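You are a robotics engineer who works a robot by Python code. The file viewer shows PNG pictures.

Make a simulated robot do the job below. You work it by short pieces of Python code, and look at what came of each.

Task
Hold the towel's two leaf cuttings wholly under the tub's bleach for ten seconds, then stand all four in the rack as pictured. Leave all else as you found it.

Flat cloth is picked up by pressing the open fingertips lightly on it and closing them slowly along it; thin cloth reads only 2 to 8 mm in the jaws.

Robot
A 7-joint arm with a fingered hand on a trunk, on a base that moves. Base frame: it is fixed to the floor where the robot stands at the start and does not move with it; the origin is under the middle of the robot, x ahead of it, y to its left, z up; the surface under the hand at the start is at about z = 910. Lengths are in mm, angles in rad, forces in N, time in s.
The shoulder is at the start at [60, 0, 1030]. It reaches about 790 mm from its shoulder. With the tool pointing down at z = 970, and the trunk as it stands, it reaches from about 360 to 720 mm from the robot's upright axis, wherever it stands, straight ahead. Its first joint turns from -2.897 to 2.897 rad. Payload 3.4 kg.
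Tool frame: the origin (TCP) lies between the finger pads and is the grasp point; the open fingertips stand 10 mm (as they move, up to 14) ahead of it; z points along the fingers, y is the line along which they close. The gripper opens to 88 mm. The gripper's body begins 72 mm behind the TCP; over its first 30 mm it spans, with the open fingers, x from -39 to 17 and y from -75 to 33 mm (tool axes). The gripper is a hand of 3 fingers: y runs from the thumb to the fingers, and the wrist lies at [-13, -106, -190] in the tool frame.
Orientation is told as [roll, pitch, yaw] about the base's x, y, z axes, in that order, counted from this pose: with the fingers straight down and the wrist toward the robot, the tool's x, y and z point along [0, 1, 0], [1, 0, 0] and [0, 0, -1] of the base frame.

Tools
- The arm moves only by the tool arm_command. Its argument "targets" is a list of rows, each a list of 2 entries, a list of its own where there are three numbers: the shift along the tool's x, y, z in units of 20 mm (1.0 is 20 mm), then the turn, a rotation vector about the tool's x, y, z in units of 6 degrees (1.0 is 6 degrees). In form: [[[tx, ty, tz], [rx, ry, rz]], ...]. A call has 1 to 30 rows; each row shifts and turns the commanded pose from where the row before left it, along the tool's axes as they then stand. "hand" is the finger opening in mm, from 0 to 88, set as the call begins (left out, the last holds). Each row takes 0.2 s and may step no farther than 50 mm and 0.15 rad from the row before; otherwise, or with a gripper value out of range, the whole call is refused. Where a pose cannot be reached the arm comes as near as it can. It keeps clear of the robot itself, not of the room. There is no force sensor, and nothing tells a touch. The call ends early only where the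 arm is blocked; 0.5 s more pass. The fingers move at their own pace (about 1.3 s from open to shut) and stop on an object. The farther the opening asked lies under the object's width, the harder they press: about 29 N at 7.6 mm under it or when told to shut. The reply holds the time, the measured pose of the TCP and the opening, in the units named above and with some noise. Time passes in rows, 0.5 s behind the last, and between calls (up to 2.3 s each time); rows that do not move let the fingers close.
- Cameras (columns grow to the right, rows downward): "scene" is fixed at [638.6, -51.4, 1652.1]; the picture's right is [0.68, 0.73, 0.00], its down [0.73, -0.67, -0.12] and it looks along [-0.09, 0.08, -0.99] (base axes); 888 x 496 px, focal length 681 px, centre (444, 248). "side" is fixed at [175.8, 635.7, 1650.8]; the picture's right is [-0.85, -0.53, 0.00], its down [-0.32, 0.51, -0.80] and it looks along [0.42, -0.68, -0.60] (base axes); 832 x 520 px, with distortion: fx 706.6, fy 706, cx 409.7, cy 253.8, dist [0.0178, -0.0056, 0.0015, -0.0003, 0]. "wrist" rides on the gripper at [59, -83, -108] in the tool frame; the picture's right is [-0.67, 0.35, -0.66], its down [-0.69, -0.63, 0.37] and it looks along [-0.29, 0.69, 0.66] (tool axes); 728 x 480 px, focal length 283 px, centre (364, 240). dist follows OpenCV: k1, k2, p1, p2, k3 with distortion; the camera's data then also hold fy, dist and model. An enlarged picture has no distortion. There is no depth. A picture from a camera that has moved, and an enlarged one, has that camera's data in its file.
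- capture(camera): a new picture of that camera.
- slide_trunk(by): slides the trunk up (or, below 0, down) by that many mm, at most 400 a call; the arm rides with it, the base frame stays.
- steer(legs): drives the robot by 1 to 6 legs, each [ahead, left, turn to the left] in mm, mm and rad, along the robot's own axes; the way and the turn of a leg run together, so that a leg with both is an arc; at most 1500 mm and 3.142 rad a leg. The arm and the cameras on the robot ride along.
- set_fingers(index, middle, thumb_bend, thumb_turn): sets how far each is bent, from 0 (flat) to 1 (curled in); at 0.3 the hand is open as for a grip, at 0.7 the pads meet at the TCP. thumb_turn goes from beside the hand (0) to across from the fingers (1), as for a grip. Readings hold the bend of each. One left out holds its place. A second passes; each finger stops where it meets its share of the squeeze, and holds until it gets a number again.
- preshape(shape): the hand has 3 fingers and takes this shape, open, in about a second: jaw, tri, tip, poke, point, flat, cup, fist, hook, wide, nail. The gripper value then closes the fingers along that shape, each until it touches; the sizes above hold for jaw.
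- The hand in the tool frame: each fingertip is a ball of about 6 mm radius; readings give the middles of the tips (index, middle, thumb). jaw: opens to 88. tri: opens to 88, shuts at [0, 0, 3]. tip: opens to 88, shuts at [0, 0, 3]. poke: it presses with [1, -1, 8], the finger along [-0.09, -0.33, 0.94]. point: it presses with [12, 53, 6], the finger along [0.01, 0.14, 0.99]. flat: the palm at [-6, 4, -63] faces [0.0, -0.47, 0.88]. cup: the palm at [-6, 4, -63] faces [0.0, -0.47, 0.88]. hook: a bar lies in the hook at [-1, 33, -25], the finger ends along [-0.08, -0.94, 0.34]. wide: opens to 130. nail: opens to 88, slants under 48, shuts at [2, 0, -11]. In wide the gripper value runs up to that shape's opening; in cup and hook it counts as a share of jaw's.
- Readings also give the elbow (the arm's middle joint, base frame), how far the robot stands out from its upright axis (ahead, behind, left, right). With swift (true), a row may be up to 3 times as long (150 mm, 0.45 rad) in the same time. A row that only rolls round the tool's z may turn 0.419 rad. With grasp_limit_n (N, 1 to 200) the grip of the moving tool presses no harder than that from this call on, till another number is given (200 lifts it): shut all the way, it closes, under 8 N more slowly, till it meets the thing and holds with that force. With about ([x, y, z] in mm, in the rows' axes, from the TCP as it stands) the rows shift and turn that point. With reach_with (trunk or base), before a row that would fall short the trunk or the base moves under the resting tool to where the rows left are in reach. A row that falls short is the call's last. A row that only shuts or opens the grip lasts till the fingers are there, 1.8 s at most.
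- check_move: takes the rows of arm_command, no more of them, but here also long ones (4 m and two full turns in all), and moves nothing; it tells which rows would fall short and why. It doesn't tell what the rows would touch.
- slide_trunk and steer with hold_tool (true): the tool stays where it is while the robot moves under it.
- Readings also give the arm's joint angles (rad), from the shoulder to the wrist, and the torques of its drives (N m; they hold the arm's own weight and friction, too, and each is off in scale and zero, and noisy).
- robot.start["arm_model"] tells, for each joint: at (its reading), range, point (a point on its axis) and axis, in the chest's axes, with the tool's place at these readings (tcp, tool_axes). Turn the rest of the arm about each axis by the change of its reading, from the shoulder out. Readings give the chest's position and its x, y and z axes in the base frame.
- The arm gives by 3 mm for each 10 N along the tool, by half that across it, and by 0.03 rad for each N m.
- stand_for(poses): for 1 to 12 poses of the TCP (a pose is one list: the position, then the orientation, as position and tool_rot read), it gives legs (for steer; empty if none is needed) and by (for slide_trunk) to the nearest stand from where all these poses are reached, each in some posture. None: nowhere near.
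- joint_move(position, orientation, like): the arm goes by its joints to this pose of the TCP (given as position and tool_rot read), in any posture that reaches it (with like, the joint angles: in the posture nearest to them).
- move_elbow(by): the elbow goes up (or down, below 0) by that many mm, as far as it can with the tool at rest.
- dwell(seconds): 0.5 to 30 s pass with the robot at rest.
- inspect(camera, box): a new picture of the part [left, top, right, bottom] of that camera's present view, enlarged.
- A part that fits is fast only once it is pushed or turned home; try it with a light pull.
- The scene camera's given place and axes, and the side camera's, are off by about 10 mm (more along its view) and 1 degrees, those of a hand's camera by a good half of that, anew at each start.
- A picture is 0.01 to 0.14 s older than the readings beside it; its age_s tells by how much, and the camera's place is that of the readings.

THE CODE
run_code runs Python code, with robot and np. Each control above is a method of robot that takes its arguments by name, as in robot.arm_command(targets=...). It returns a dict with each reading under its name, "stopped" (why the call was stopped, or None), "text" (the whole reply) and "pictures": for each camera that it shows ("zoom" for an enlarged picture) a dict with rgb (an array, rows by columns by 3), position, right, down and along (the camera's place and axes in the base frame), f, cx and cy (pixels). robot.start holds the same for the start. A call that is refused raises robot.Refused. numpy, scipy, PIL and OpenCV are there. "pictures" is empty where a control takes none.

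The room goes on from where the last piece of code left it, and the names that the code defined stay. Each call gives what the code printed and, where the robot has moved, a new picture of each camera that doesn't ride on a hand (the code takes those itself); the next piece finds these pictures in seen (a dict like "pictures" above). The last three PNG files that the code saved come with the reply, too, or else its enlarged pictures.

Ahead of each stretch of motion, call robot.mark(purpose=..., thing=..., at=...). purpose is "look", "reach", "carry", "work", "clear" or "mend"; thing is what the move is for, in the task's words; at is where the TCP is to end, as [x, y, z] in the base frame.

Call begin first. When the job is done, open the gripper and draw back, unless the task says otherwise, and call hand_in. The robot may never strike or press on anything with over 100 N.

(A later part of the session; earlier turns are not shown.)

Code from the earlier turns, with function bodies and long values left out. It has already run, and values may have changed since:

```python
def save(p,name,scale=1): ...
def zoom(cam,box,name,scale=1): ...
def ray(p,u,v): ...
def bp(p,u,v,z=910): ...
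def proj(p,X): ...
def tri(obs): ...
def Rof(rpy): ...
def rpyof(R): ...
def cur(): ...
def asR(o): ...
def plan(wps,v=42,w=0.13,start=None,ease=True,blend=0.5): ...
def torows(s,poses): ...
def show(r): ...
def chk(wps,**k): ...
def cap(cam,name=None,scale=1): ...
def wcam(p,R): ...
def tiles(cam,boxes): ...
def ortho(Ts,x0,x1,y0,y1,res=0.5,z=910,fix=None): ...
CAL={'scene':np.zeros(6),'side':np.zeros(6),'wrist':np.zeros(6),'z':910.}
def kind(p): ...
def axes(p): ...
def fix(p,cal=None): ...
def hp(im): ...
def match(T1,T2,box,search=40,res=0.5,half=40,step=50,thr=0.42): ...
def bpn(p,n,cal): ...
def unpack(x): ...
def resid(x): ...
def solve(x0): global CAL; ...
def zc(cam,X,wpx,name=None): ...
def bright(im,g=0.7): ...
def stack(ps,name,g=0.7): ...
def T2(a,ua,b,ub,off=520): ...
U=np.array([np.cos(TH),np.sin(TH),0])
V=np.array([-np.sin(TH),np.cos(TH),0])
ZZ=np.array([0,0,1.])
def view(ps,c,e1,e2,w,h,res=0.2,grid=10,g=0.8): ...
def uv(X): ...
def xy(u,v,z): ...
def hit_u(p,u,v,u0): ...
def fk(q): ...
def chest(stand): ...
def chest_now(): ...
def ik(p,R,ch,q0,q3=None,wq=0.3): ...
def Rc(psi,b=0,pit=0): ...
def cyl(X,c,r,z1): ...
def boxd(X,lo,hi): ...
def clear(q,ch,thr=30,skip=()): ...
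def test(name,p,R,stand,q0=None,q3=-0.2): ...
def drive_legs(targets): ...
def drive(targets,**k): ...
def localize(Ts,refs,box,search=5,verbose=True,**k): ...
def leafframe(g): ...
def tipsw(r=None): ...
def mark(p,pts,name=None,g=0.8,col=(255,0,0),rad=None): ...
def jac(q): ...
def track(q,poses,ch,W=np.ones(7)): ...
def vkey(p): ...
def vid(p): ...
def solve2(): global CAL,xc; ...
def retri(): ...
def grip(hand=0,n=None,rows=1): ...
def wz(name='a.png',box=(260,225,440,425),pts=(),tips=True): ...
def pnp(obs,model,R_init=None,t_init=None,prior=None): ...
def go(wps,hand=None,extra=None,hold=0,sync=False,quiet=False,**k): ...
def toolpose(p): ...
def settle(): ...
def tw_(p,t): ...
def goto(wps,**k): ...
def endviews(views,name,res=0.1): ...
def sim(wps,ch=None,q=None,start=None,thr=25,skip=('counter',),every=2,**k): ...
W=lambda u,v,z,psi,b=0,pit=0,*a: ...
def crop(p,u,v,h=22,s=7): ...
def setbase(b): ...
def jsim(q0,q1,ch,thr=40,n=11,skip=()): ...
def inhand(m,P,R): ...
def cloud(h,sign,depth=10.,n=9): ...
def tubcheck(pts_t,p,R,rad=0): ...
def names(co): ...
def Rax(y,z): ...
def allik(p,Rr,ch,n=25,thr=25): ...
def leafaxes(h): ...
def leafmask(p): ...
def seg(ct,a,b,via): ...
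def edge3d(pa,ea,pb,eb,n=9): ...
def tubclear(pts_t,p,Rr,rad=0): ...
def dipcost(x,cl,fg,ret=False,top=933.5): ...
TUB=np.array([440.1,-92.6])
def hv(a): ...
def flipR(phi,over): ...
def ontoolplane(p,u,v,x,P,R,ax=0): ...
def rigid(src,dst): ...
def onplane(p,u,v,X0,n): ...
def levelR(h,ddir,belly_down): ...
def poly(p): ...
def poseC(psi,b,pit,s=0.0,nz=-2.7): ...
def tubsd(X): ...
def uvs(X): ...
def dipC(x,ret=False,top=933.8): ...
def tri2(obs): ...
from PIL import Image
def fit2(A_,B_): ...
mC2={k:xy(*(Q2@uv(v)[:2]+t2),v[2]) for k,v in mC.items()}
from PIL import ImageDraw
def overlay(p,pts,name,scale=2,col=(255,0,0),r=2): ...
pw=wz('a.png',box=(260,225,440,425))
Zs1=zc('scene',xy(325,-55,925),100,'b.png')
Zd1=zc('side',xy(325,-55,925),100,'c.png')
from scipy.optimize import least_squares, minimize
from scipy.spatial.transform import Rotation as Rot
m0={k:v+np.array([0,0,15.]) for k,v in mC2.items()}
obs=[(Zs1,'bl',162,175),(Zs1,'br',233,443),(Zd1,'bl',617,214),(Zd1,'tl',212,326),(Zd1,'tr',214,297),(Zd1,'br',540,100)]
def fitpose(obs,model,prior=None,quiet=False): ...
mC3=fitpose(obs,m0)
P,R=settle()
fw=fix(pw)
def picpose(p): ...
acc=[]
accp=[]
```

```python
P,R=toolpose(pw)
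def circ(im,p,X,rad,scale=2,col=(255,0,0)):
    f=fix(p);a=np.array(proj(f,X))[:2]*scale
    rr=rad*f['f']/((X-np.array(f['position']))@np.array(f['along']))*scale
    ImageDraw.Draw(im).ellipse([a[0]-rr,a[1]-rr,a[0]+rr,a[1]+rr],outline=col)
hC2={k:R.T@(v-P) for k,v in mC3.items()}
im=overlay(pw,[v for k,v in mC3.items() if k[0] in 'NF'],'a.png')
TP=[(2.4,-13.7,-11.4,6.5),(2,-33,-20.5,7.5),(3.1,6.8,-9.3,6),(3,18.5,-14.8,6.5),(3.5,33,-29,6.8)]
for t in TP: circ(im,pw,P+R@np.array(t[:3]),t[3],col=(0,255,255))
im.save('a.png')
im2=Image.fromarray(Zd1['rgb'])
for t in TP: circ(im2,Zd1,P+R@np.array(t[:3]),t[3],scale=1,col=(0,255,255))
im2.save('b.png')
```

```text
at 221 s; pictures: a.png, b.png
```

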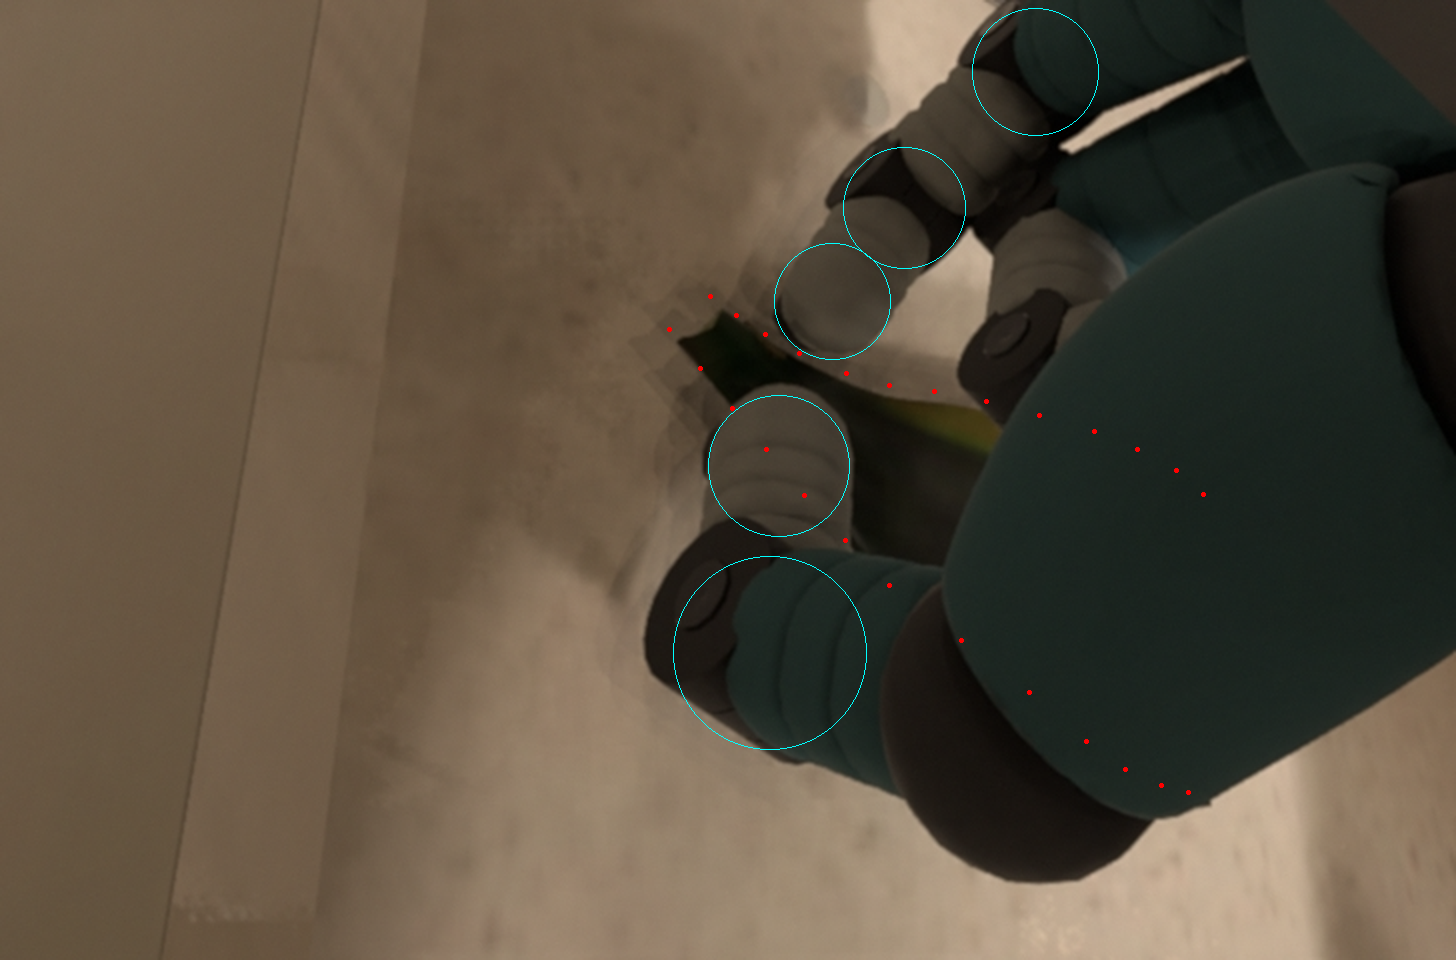

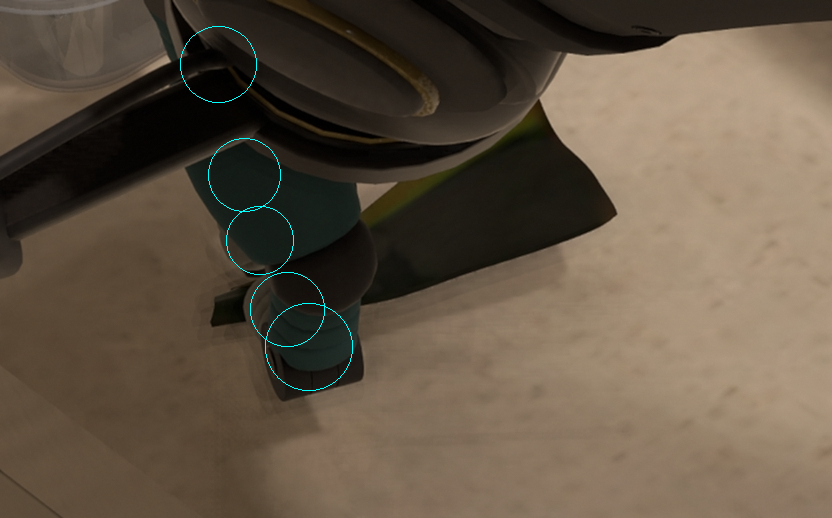

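```python
dw=xy(339-1,-21-1.2,0)-xy(339,-21,0)
hC2={k:R.T@(v+dw-P) for k,v in mC3.items()}
clC=np.array(list(hC2.values()))
def chain(a,b,ra,rb,n): 
    t=np.linspace(0,1,n)[:,None]; return np.array(a)*(1-t)+np.array(b)*t, ra*(1-t[:,0])+rb*t[:,0]
parts=[chain((2.4,-13.7,-11.4),(2,-33.5,-20),6.5,7.7,7),chain((2,-33.5,-20),(2,-37,-48),7.7,7.7,4),chain((3.1,6.8,-9.3),(3,19,-14.8),6,6.5,5),chain((3,19,-14.8),(3.5,33.5,-29),6.5,6.8,6)]
FP=np.vstack([p[0] for p in parts]);FR=np.concatenate([p[1] for p in parts])
vlim=-120
best=[]
for psi0 in (-25,-10,5):
    s=minimize(lambda x:dipC(x,top=932.5),[443,-70,924,psi0,10,0],method='Nelder-Mead',options=dict(maxiter=3000,xatol=0.05,fatol=0.01,initial_simplex=np.array([443,-70,924,psi0,10,0])+np.vstack([np.zeros(6),np.diag([3,5,2,8,-8,5])])))
    print(s.x.round(1),round(s.fun,2),dipC(s.x,True,932.5))
```

```text
Traceback (most recent call last):
  File "code169", line 11, in <module>
    s=minimize(lambda x:dipC(x,top=932.5),[443,-70,924,psi0,10,0],method='Nelder-Mead',options=dict(maxiter=3000,xatol=0.05,fatol=0.01,initial_simplex=np.array([443,-70,924,psi0,10,0])+np.vstack([np.zeros(6),np.diag([3,5,2,8,-8,5])])))
  File "code169", line 11, in <lambda>
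    s=minimize(lambda x:dipC(x,top=932.5),[443,-70,924,psi0,10,0],method='Nelder-Mead',options=dict(maxiter=3000,xatol=0.05,fatol=0.01,initial_simplex=np.array([443,-70,924,psi0,10,0])+np.vstack([np.zeros(6),np.diag([3,5,2,8,-8,5])])))
                        ~~~~^^^^^^^^^^^^^
  File "code150", line 17, in dipC
    a=tubsd(L).min();f=tubsd(F)-FR
      ~~~~~^^^
  File "code150", line 7, in tubsd
    a=np.radians(-1.2);d=X[:,:2]-TUB;du=d[:,0]*np.cos(a)+d[:,1]*np.sin(a);dv=-d[:,0]*np.sin(a)+d[:,1]*np.cos(a);z=np.minimum(X[:,2],944)
                                                                                                                             ~^^^^^
IndexError: index 2 is out of bounds for axis 1 with size 2
at 221 s; pictures: none, as the robot has not moved
```

```python
Z={}
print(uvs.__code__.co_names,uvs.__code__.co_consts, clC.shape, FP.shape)
print(uvs(P+clC[:2]@R.T))
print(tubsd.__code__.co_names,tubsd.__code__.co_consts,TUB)
```

```text
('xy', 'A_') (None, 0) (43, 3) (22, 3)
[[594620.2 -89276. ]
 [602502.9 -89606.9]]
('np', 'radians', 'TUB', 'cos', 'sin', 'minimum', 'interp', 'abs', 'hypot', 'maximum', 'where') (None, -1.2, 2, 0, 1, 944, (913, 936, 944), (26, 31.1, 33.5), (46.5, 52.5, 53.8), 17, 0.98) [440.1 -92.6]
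at 221 s; pictures: none, as the robot has not moved
```

```python
A_=np.c_[U,V,ZZ]
print(uvs(P[None]),uv(P))
import types,dis
used={}
def gnames(co):
    s={i.argval for i in dis.get_instructions(co) if i.opname=='LOAD_GLOBAL'}
    for c_ in co.co_consts:
        if isinstance(c_,types.CodeType): s|=gnames(c_)
    return s
for n_,f_ in list(globals().items()):
    if isinstance(f_,types.FunctionType) and f_.__code__.co_filename.startswith('code'):
        for g_ in gnames(f_.__code__):
            if g_ in globals() and not callable(globals()[g_]) and not isinstance(globals()[g_],types.ModuleType): used.setdefault(g_,[]).append(n_)
print({k:v[:3] for k,v in used.items()})
for psi0 in (-25,-10,5):
    s=minimize(lambda x:dipC(x,top=932.5),[443,-70,924,psi0,10,0],method='Nelder-Mead',options=dict(maxiter=3000,xatol=0.05,fatol=0.01,initial_simplex=np.array([443,-70,924,psi0,10,0])+np.vstack([np.zeros(6),np.diag([3,5,2,8,-8,5])])))
    print(s.x.round(1),round(s.fun,2),dipC(s.x,True,932.5))
```

```text
[[336.8 -35.4 921.4]] [336.8 -35.4 921.4]
{'robot': ['zoom', 'chk', 'go'], 'R0': ['Rof', 'rpyof'], 'st': ['cur', 'go', 'chest_now'], 'w0': ['wcam'], 'S': ['kind'], 'C': ['kind', 'zc'], 'CAL': ['fix', 'match', 'solve'], 'SC': ['unpack'], 'M': ['resid', 'solve', 'solve2'], 'PT': ['resid', 'solve', 'solve2'], 'Z': ['zc', 'T2'], 'Sn': ['zc'], 'O': ['uv', 'xy', 'hit_u'], 'U': ['uv', 'xy', 'hit_u'], 'V': ['uv', 'xy', 'leafframe'], 'ZZ': ['xy', 'endviews', 'flipR'], 'AP': ['fk'], 'q_at': ['fk', 'jac'], 'TCP0': ['fk'], 'TA0': ['fk'], 'AX': ['fk', 'jac'], 'TH': ['chest', 'Rc', 'drive_legs'], 'QR': ['ik', 'track', 'allik'], 'HS': ['clear'], 'OBS': ['clear', 'setbase'], 'VIEWS': ['vid', 'solve2'], 'xc': ['solve2'], 'G': ['retri'], 'pts': ['retri'], 'MNT_p': ['toolpose'], 'MNT': ['toolpose'],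 'TUB': ['tubcheck', 'tubclear', 'tubsd'], 'rng': ['allik'], 'clB': ['f_'], 'Rd': ['f_'], 'fB': ['f_'], 'SH': ['dipcost', 'dipC'], 'e': ['flipR'], 'vc': ['flipR'], 'A_': ['uvs'], 'FP': ['dipC'], 'clC': ['dipC'], 'vlim': ['dipC'], 'FR': ['dipC']}
[447.5 -78.7 926.3 -24.7  10.6   3.9] -0.45 ([0.4, 0.5, 0.4, 925.6, 932.4], array([ 320.,  -71., 1103.]))
[449.7 -80.  926.1 -24.9  12.    7.6] -0.89 ([0.9, 0.9, 0.9, 924.6, 932.5], array([ 311.,  -70., 1094.]))
[443.8 -72.9 926.7   2.3   8.6  -2.7] 1.61 ([1.7, -1.5, -1.6, 926.9, 932.5], array([ 349., -119., 1117.]))
at 221 s; pictures: none, as the robot has not moved
```

```python
def optd(x0,top,fixpsi=None):
    f=(lambda x:dipC(x,top=top)) if fixpsi is None else (lambda x:dipC(np.r_[x[:3],fixpsi,x[4:]],top=top))
    x=np.array(x0,float)
    for it in range(3):
        s=minimize(f,x,method='Nelder-Mead',options=dict(maxiter=2500,xatol=0.05,fatol=0.01,initial_simplex=x+np.vstack([np.zeros(6),np.diag([2,5,1.5,6,-6,6])])));x=s.x
    if fixpsi is not None:x[3]=fixpsi
    return x,s.fun
vlim=-150
for top in (933,934.3):
  for psi in (-40,-32,-24,-15,0,15):
    x,fv=optd([446,-75,927,psi,11,5],top,psi)
    print(top,x.round(1),round(fv,2),dipC(x,True,top))
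print({k:v.round(1) for k,v in hC2.items() if k in ('bl','br','tl','tr','N9','F9','N2','F2','F4')})
```

```text
933 [463.8 -76.1 926.1 -40.   17.2  28.5] 0.19 ([-0.2, -0.2, -0.2, 915.0, 933.0], array([ 293.,    6., 1034.]))
933 [458.9 -81.4 926.1 -32.   16.4  24.1] -1.09 ([1.1, 1.1, 1.1, 917.0, 933.0], array([ 285.,  -31., 1047.]))
933 [450.6 -82.8 926.6 -24.   12.3   9.5] -1.03 ([1.0, 1.0, 1.0, 925.1, 933.0], array([ 307.,  -72., 1090.]))
933 [451.5 -76.4 926.6 -15.   12.5  10.4] 0.14 ([8.6, -0.1, -0.1, 924.8, 933.0], array([ 305.,  -88., 1088.]))
933 [448.5 -77.1 926.7   0.   11.4   4.6] 1.07 ([0.4, -1.1, -1.1, 925.4, 933.0], array([ 327., -126., 1101.]))
933 [432.6 -64.1 927.1  15.   10.  -12. ] 0.49 ([-0.5, -0.5, -0.5, 924.5, 933.0], array([ 383., -128., 1130.]))
934.3 [464.1 -79.3 926.7 -40.   16.8  30.2] -0.15 ([0.2, 2.1, 0.2, 915.4, 934.3], array([ 292.,    7., 1029.]))
934.3 [459.3 -79.5 927.4 -32.   16.3  24.6] -1.64 ([1.6, 1.6, 1.7, 918.2, 934.3], array([ 285.,  -28., 1047.]))
934.3 [449.3 -81.8 928.  -24.   11.5   6.8] -1.48 ([1.5, 1.5, 1.5, 926.9, 934.3], array([ 313.,  -74., 1098.]))
934.3 [449.6 -85.2 928.  -15.   11.6   6.7] -0.25 ([0.3, 0.3, 0.3, 926.7, 934.3], array([ 314.,  -99., 1098.]))
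934.3 [448.  -76.5 928.2   0.   10.4   3. ] 0.63 ([1.2, -0.6, -0.6, 927.7, 934.3], array([ 332., -123., 1107.]))
934.3 [431.  -66.2 928.3  15.   10.1 -13.4] -0.54 ([0.9, 0.5, 0.5, 925.3, 934.3], array([ 387., -129., 1132.]))
{'bl': array([-59.1, -11.7, -14.3]), 'br': array([-53.3,  20.9, -14.9]), 'tl': array([13.2, -4.9, -2.7]), 'tr': array([11.5,  0.2, -4.1]), 'F2': array([-43.9,  21.3, -11.8]), 'N2': array([-51.4, -13.4, -12.2]), 'F4': array([-31. ,  17.4,  -8. ]), 'F9': array([ 0.3,  1.8, -5.3]), 'N9': array([-1.5, -8.8, -4.1])}
at 221 s; pictures: none, as the robot has not moved
```

```python
def tubring(hu,hv_,z,r=17,n=8,c=None,ang=-1.2):
    c=TUB if c is None else c
    out=[];a=np.radians(ang)
    for sx,sy,a0 in ((1,1,0),(-1,1,90),(-1,-1,180),(1,-1,270)):
        for t in np.radians(np.linspace(a0,a0+90,n)):
            out.append((sx*(hu-r)+r*np.cos(t),sy*(hv_-r)+r*np.sin(t)))
    for t in np.linspace(-1,1,7): out+= [(hu,t*(hv_-r)),(-hu,t*(hv_-r))]
    return [xy(c[0]+p[0]*np.cos(a)-p[1]*np.sin(a),c[1]+p[0]*np.sin(a)+p[1]*np.cos(a),z) for p in out]
Zt=zc('scene',xy(440,-92,935),150,'t')
overlay(Zt,tubring(33.5,53.8,944),'a.png',scale=2)
Zt2=zc('side',xy(440,-92,935),110,'t2')
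overlay(Zt2,tubring(33.5,53.8,944),'b.png',scale=2)
def dipC2(x,top=933.3,bias=1.5):
    r_,w_=dipC(x,True,top)
    p=xy(*x[:3]);Rr=Rc(*x[3:])
    L=uvs(p+clC@Rr.T);F=uvs(p+FP@Rr.T)
    a=tubsd(L).min();f=(tubsd(F)-FR).min()
    return -min(a-bias,f)+max(0,L[:,2].max()-top)*3+max(0,917-L[:,2].min())*3+0.01*abs(x[5]-6)
for psi in (-28,-24,-20):
    x=np.array([450,-80,927,psi,12,8.])
    for it in range(4):
        s=minimize(lambda y:dipC2(np.r_[y[:3],psi,y[4:]]),x,method='Nelder-Mead',options=dict(maxiter=2500,xatol=0.05,fatol=0.01,initial_simplex=x+np.vstack([np.zeros(6),np.diag([2,5,1.5,6,-6,6])])));x=s.x
    x[3]=psi;print(x.round(1),dipC(x,True))
```

```text
[456.5 -74.  926.5 -28.   15.1  19.6] ([2.6, 1.1, 1.1, 919.9, 933.3], array([ 289.,  -41., 1062.]))
[451.  -71.2 926.9 -24.   12.3   9.7] ([3.0, 1.2, 1.2, 925.3, 933.3], array([ 306.,  -60., 1090.]))
[450.7 -66.9 926.9 -20.   12.    8.6] ([6.5, 0.5, 0.5, 925.6, 933.3], array([ 309.,  -67., 1093.]))
at 221 s; pictures: a.png, b.png
```

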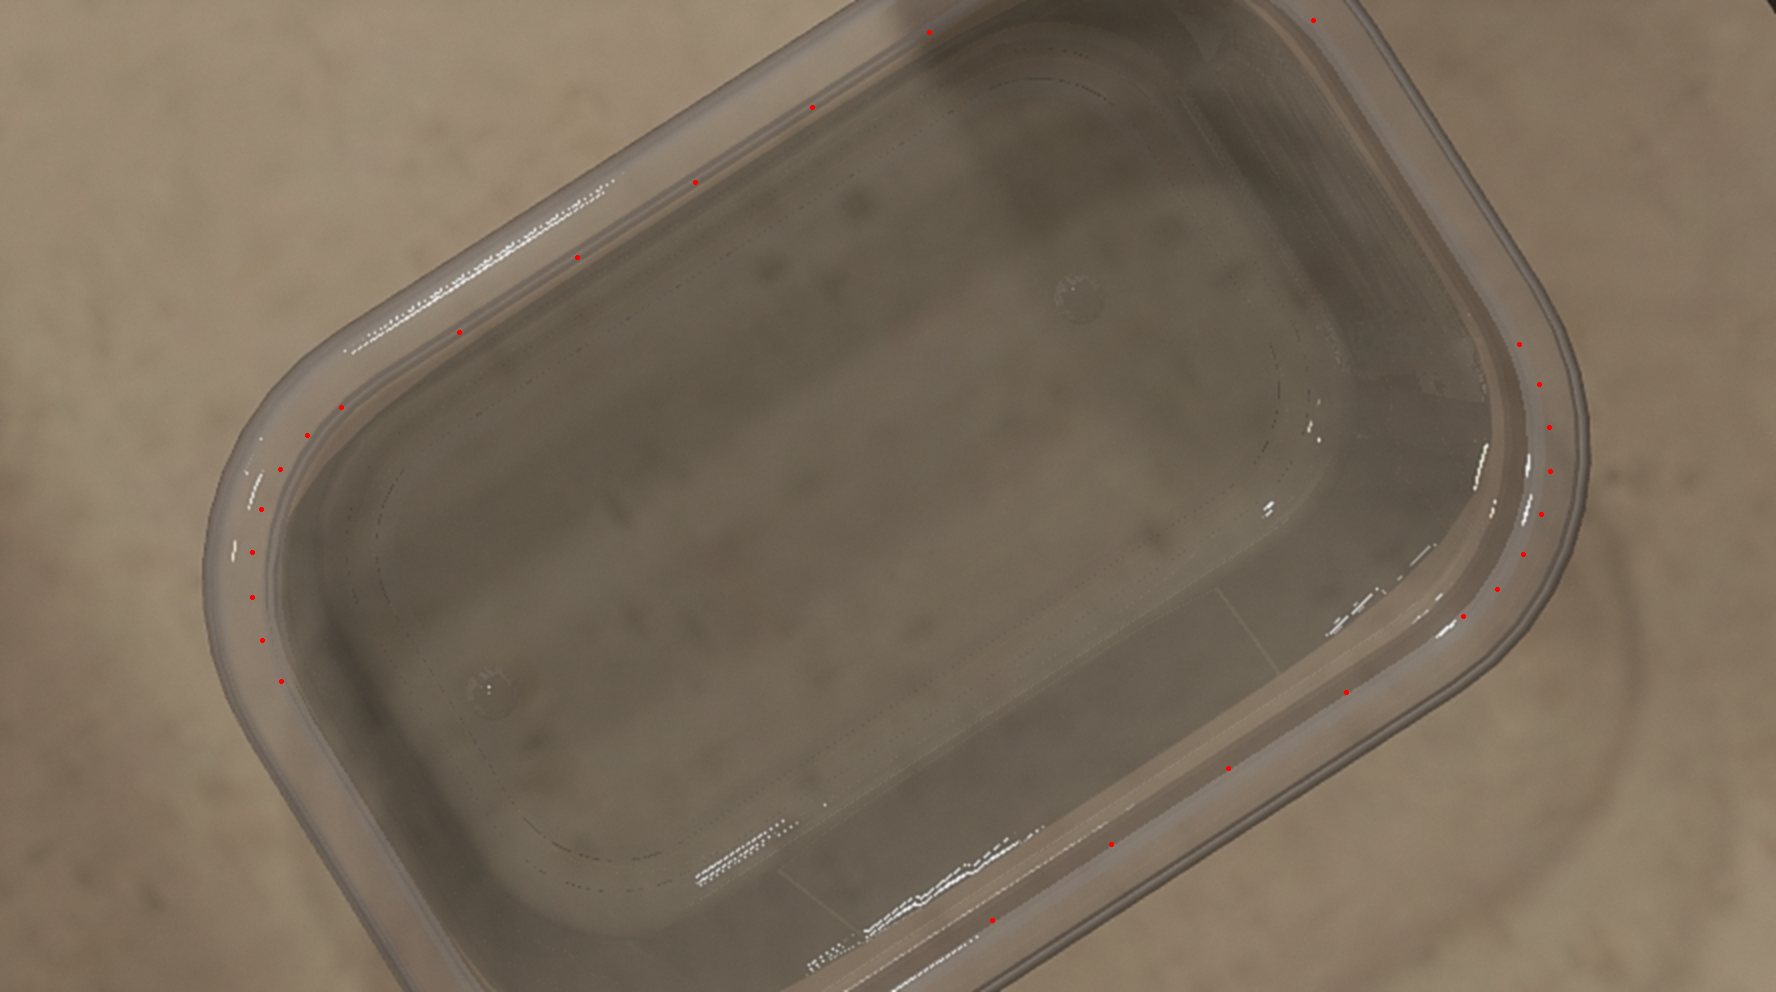

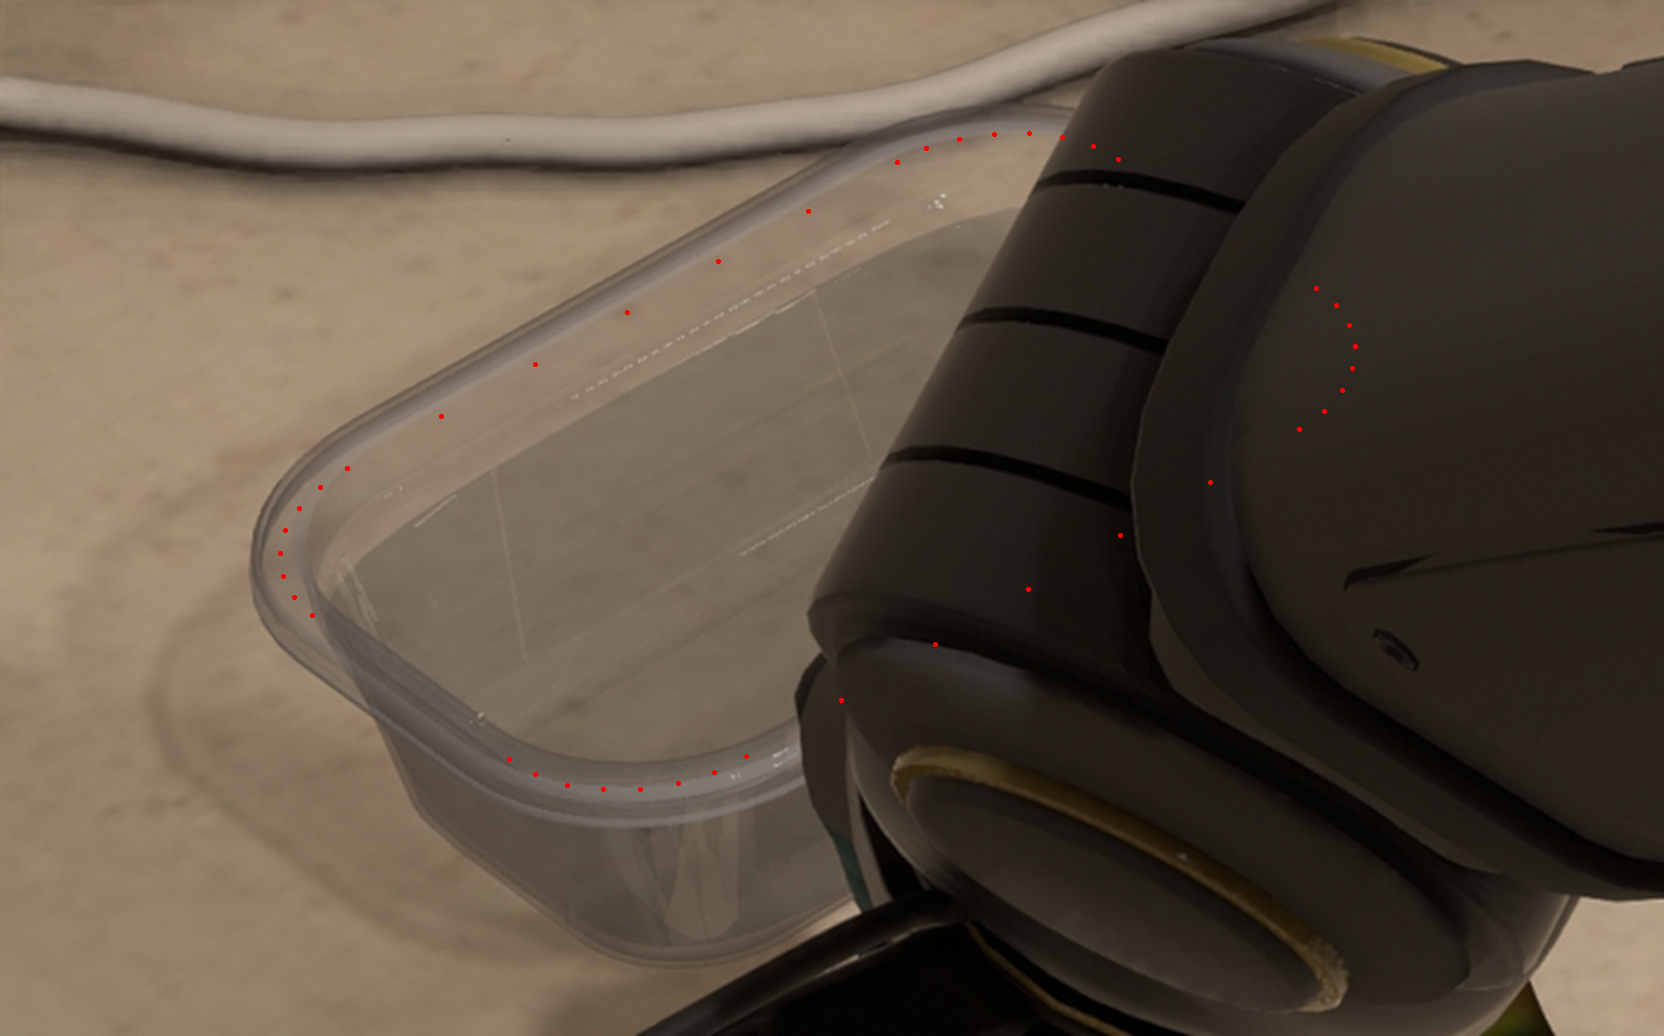

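```python
xd=np.array([451,-74,926.9,-24,12.3,9.7]);print(dipC(xd,True))
robot.mark(purpose='carry',thing='pointed leaf cutting',at=xy(451,-74,940).tolist())
wps=[W(345,-40,950,-28,3,3,22),W(385,-55,962,-26,8,6,30),W(445,-72,960,-24,12.3,9.7,30),W(451,-74,940,-24,12.3,9.7,9)]
sim(wps+[W(*xd,4)],every=30,thr=40,skip=('counter','tub'))
goto(wps)
pw=wz('a.png',box=(200,190,500,450))
Zs1=zc('scene',xy(440,-92,935),150,'t')
Zd1=zc('side',xy(440,-92,935),110,'t2')
stack([Zs1,Zd1],'b.png')
```

```text
([3.1, 1.3, 1.1, 925.4, 933.3], array([ 306.,  -63., 1090.]))
0 [-0.92, 0.72, -0.81, 1.76, 0.02, 0.35, 0.87] e0 [ -34.   24. 1278.] [ 234.    3. 1117.] {}
11 [-0.44, 0.87, -0.49, 1.43, 0.11, 0.13, 0.67] e0 [  36.  -33. 1243.] [ 307.  -63. 1090.] {'roll': (39, 'fore')}
rows 12 maxerr 0.0 max dq [0.1 0.1 0.1 0.1 0.  0.1 0.1] worst {'roll': (39, 'fore', 8)} end [-0.44, 0.87, -0.49, 1.43, 0.11, 0.13, 0.67]
t 223.3 stopped None gap 5.9 q [-0.447, 0.848, -0.496, 1.415, 0.105, 0.159, 0.67] 
 uv [451.6 -74.3 939.9] err [ 0.6 -0.3 -0.1] rot err [-0.1 -0.1 -0.2] elbow [  32.  -37. 1246.] 
 tips [[456.6, -75.7, 950.7], [434.6, -84.9, 983.1], [438.0, -68.5, 949.3]] tq [0.24, -11.93, -2.31, -4.54, 0.0, -0.61, 0.05]
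at 223 s; pictures: scene, side, a.png, b.png
```

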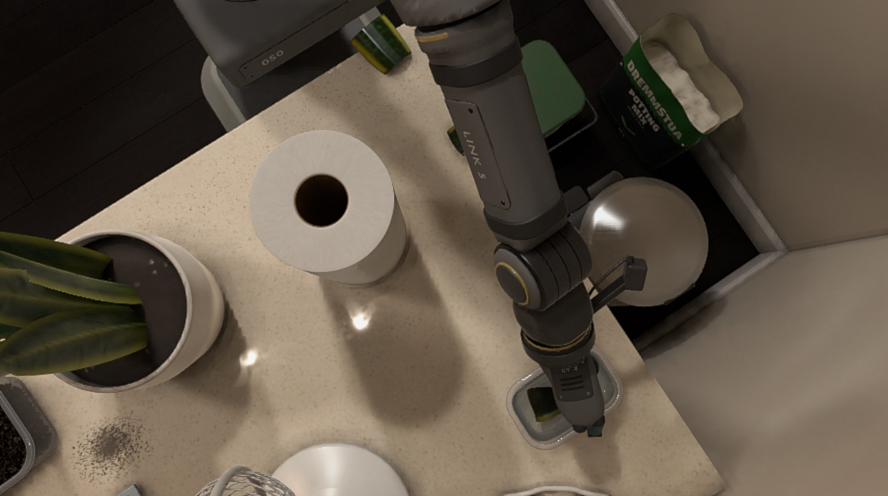

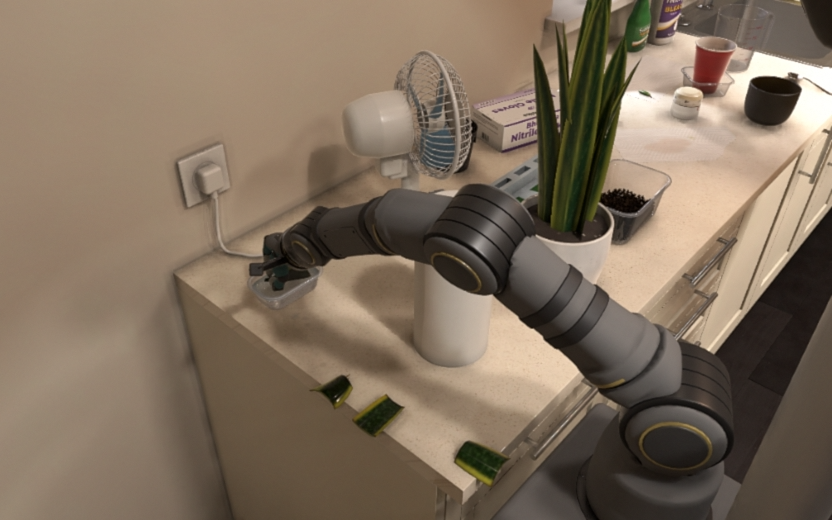

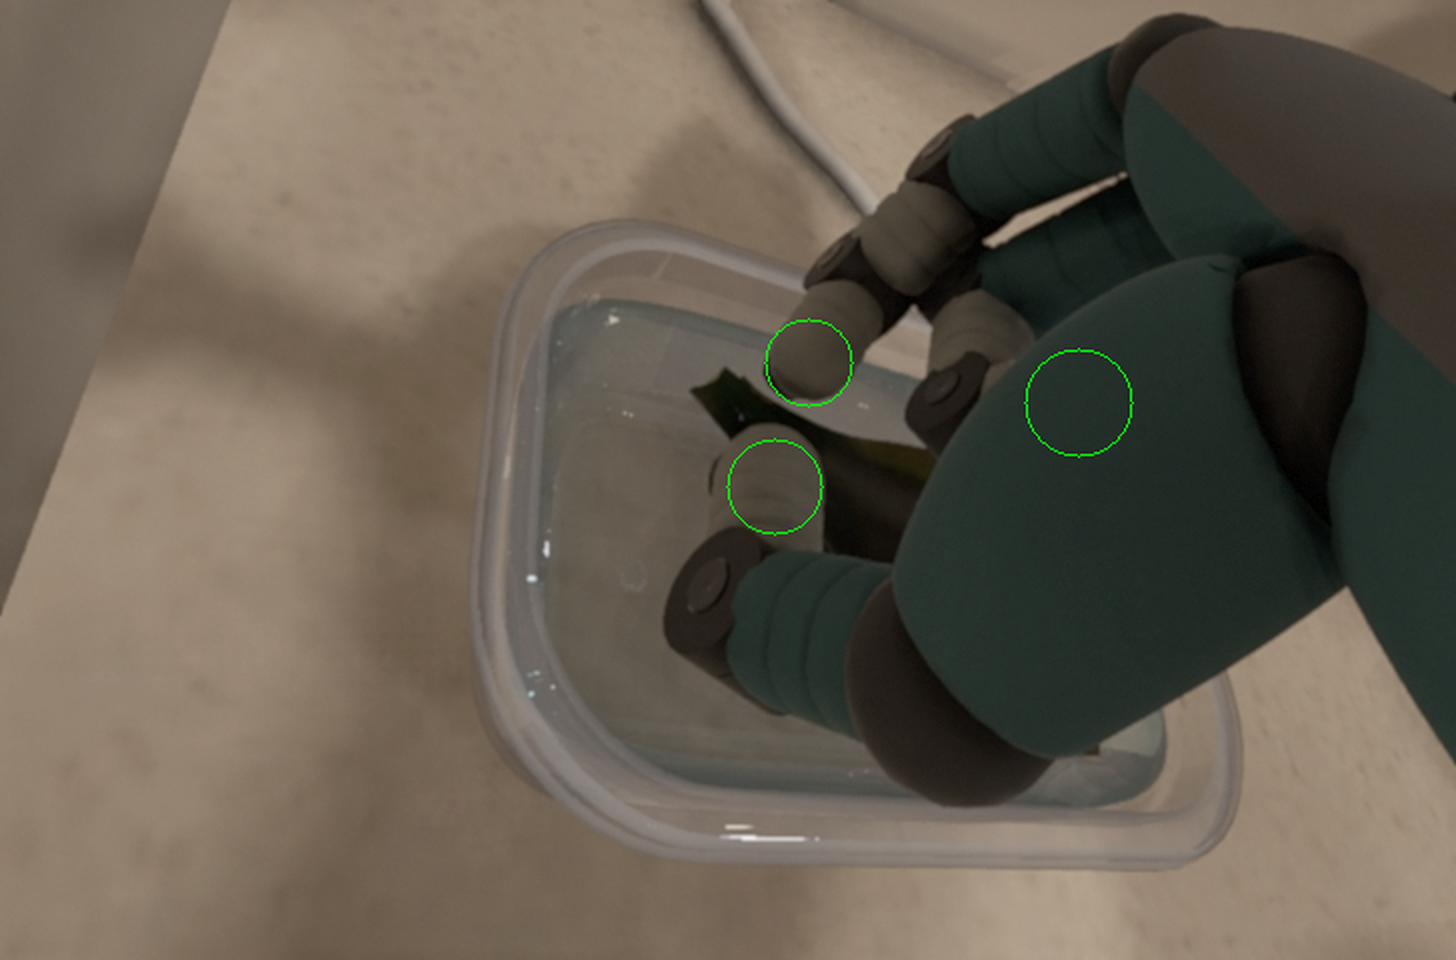

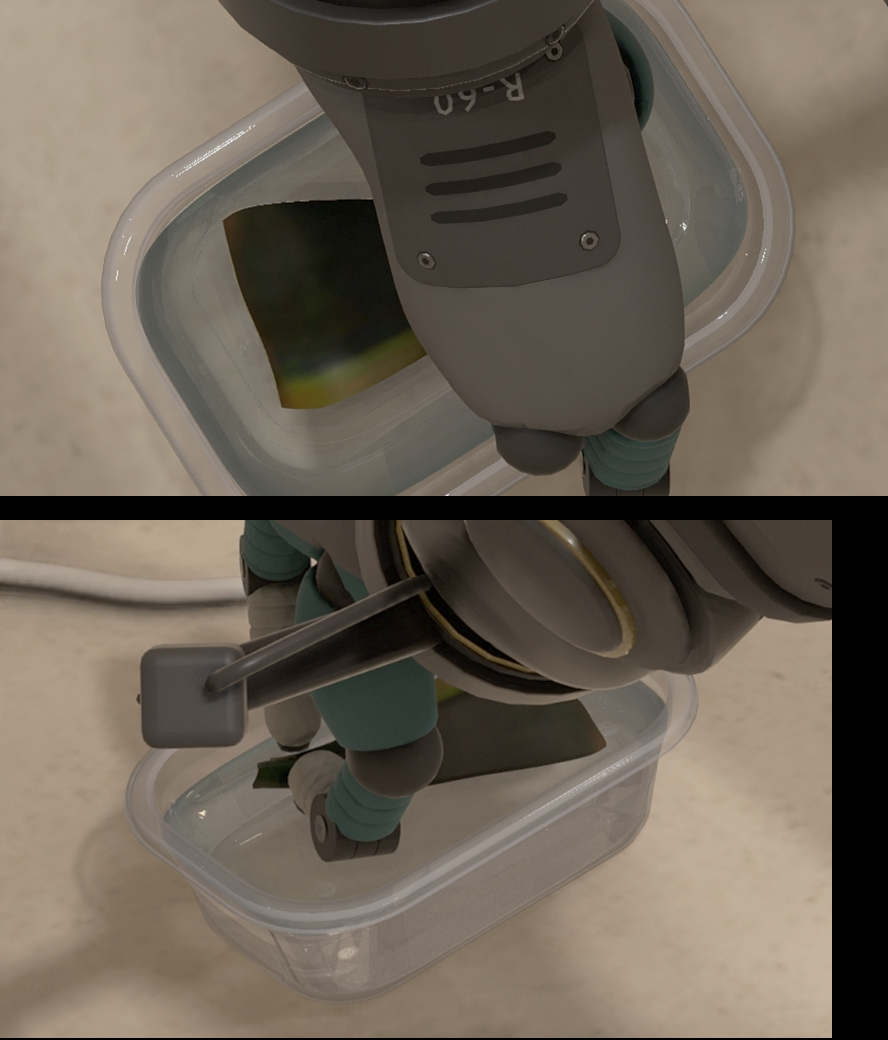

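```python
P,R=toolpose(pw)
m0={k:P+R@v for k,v in hC2.items()}
obs=[(Zs1,'bl',223,219),(Zs1,'br',281,406),(Zd1,'bl',607,226),(Zd1,'tl',252,268),(Zd1,'tr',257,241)]
mC4=fitpose(obs,m0,prior=np.array([.01,.01,.01,.05,.05,.05]))
for k in ['bl','br','tl','tr','F9','N9']: print(k,uv(mC4[k]),uv(m0[k]))
im=overlay(pw,tubring(33.5,53.8,944)+[m0['tl'],m0['tr'],m0['bl']],'a.png')
im2=overlay(Zd1,tubring(33.5,53.8,944)+tubring(31.1,52,936.3),'b.png',scale=2)
for t in TP: circ(im2,Zd1,P+R@np.array(t[:3]),t[3],scale=2,col=(0,255,255))
im2.save('b.png')
```

```text
res [-0.2, 0.0, -0.1, -0.1, -0.4, -0.0, 0.2, -0.4, -0.1, 0.4] shift [-0.3  1.   1.4] rot deg [-1.4 -1.3 -1.1]
bl [ 413.5 -122.5  940.5] [ 414.2 -123.7  939.2]
br [ 444.  -132.   948.7] [ 445.2 -132.8  946.4]
tl [452.2 -60.2 945.5] [451.9 -60.8 944.5]
tr [455.6 -64.1 947.6] [455.4 -64.6 946.3]
F9 [452.  -74.9 946.7] [452.  -75.5 945.3]
N9 [442.5 -71.6 943.1] [442.3 -72.4 942.1]
at 223 s; pictures: a.png, b.png
```

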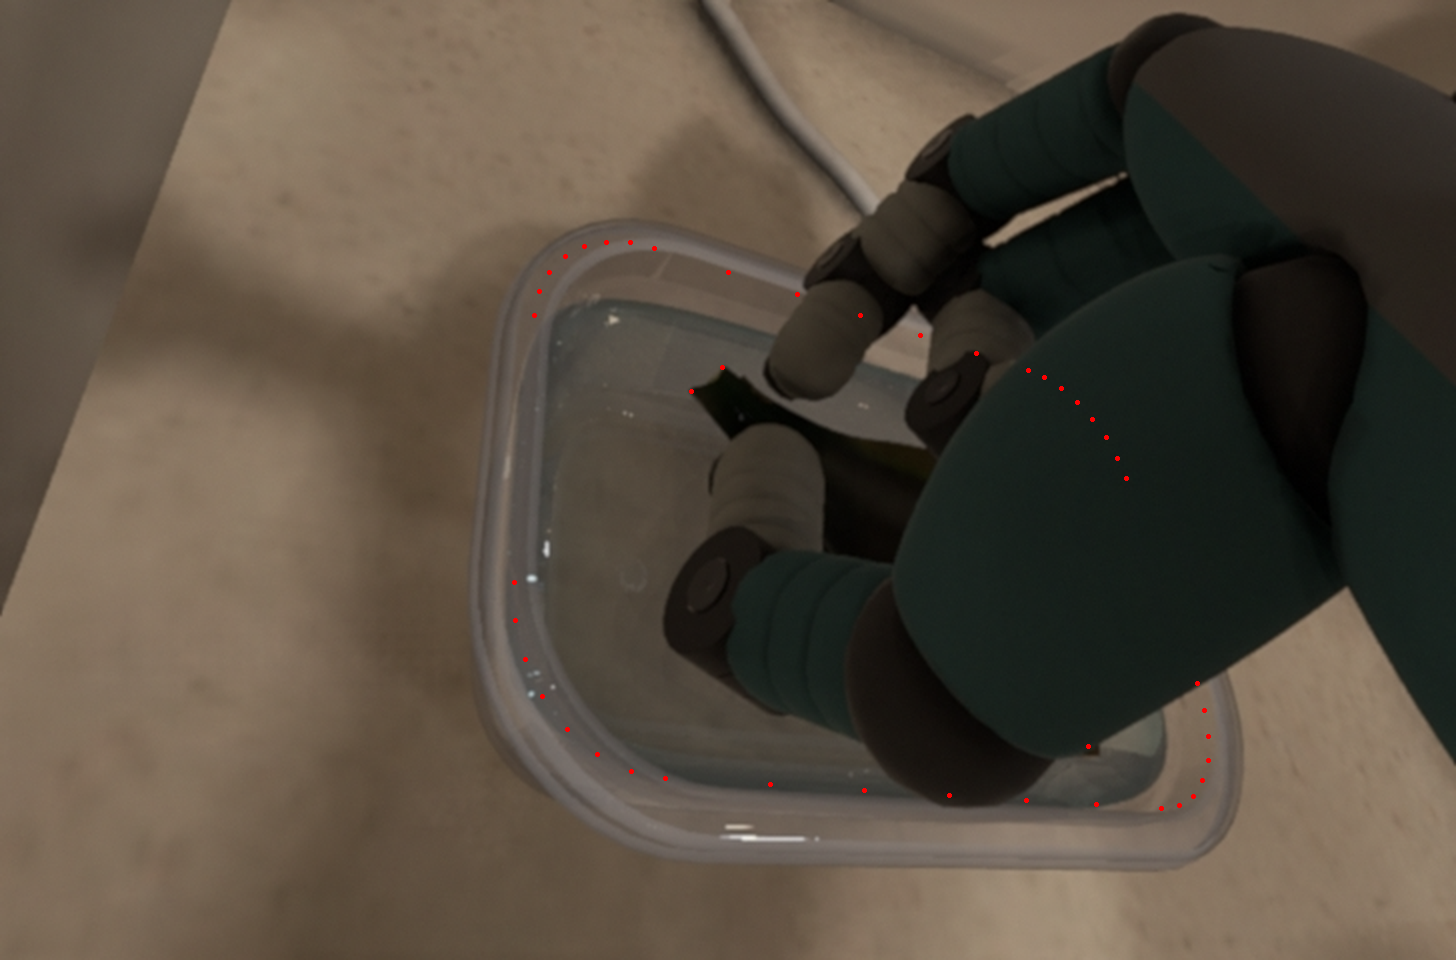

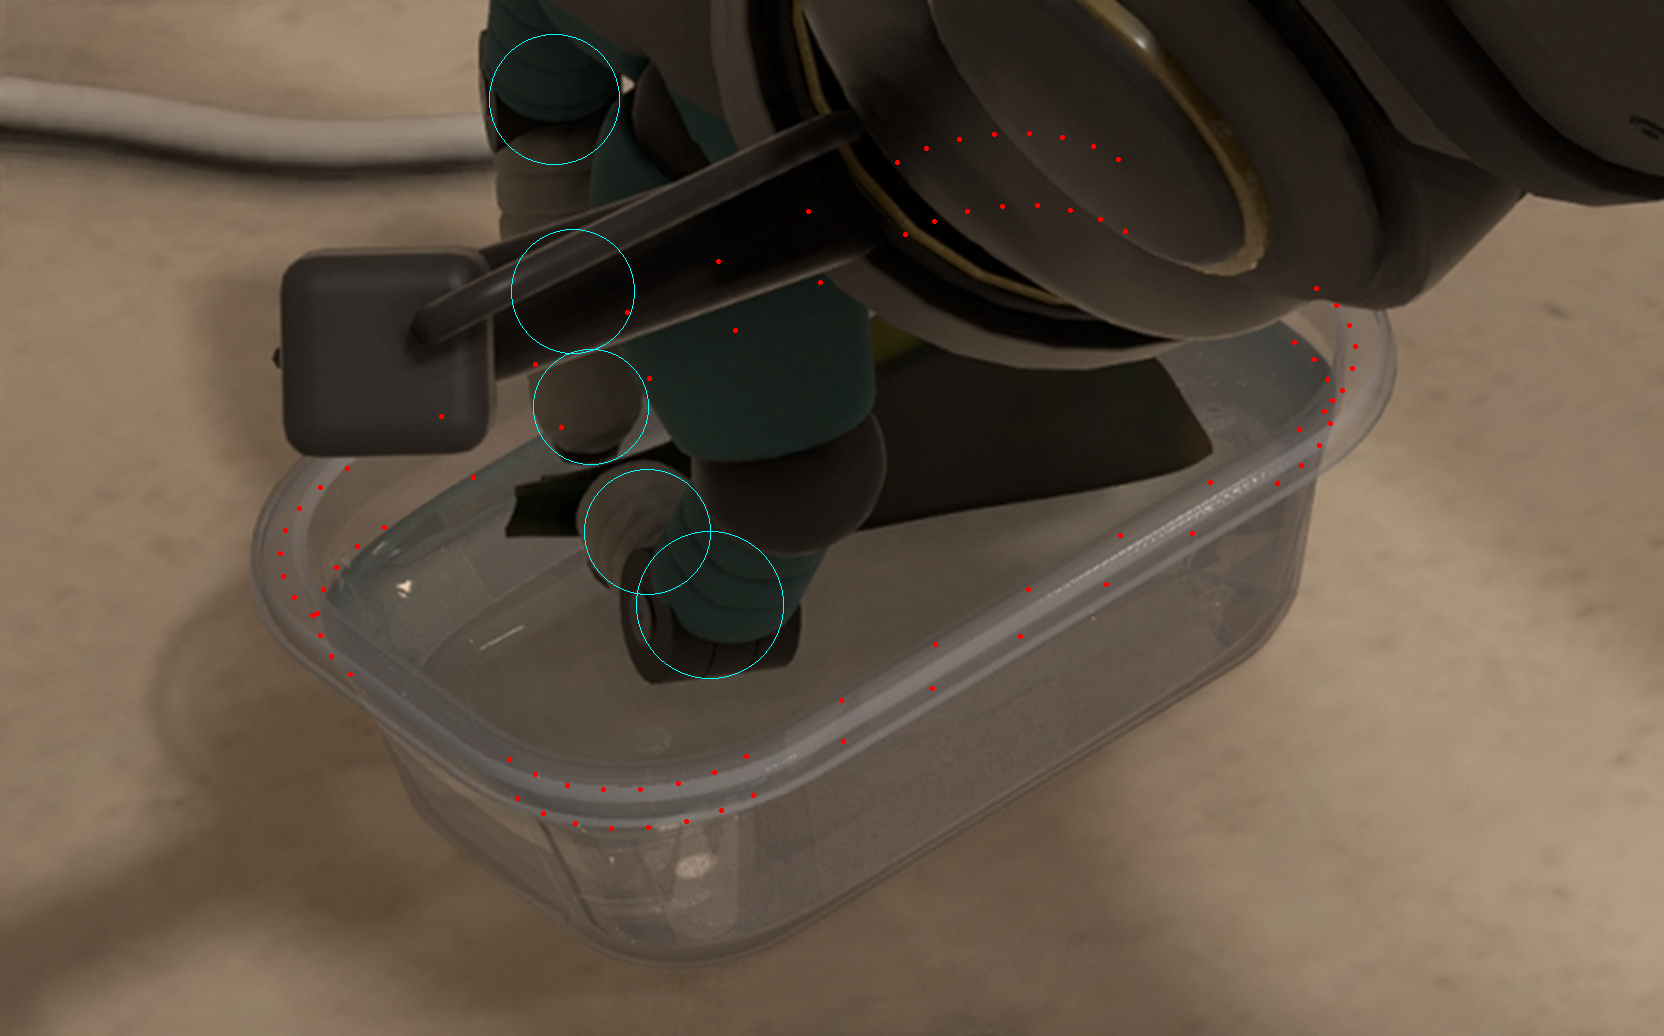

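```python
robot.mark(purpose='work',thing='pointed leaf cutting',at=xy(451,-74,925.7).tolist())
goto([W(450.8,-74.3,925.7,-23.3,14,9.7,4)])
pw=wz('a.png',box=(200,190,500,450))
Zs1=zc('scene',xy(440,-92,935),150,'t')
Zd1=zc('side',xy(440,-92,935),110,'t2')
stack([Zs1,Zd1],'b.png')
```

```text
t 224.7 stopped None gap 6.0 q [-0.4, 0.846, -0.438, 1.436, 0.108, 0.112, 0.648] 
 uv [452.  -74.7 930.3] err [ 1.2 -0.4  4.6] rot err [-0.1  0.1 -0.3] elbow [  36.  -43. 1248.] 
 tips [[456.9, -76.3, 941.0], [434.8, -86.5, 973.0], [438.8, -68.4, 938.9]] tq [0.37, -7.63, -1.12, -1.47, -0.09, 0.6, -0.14]
at 225 s; pictures: scene, side, a.png, b.png
```

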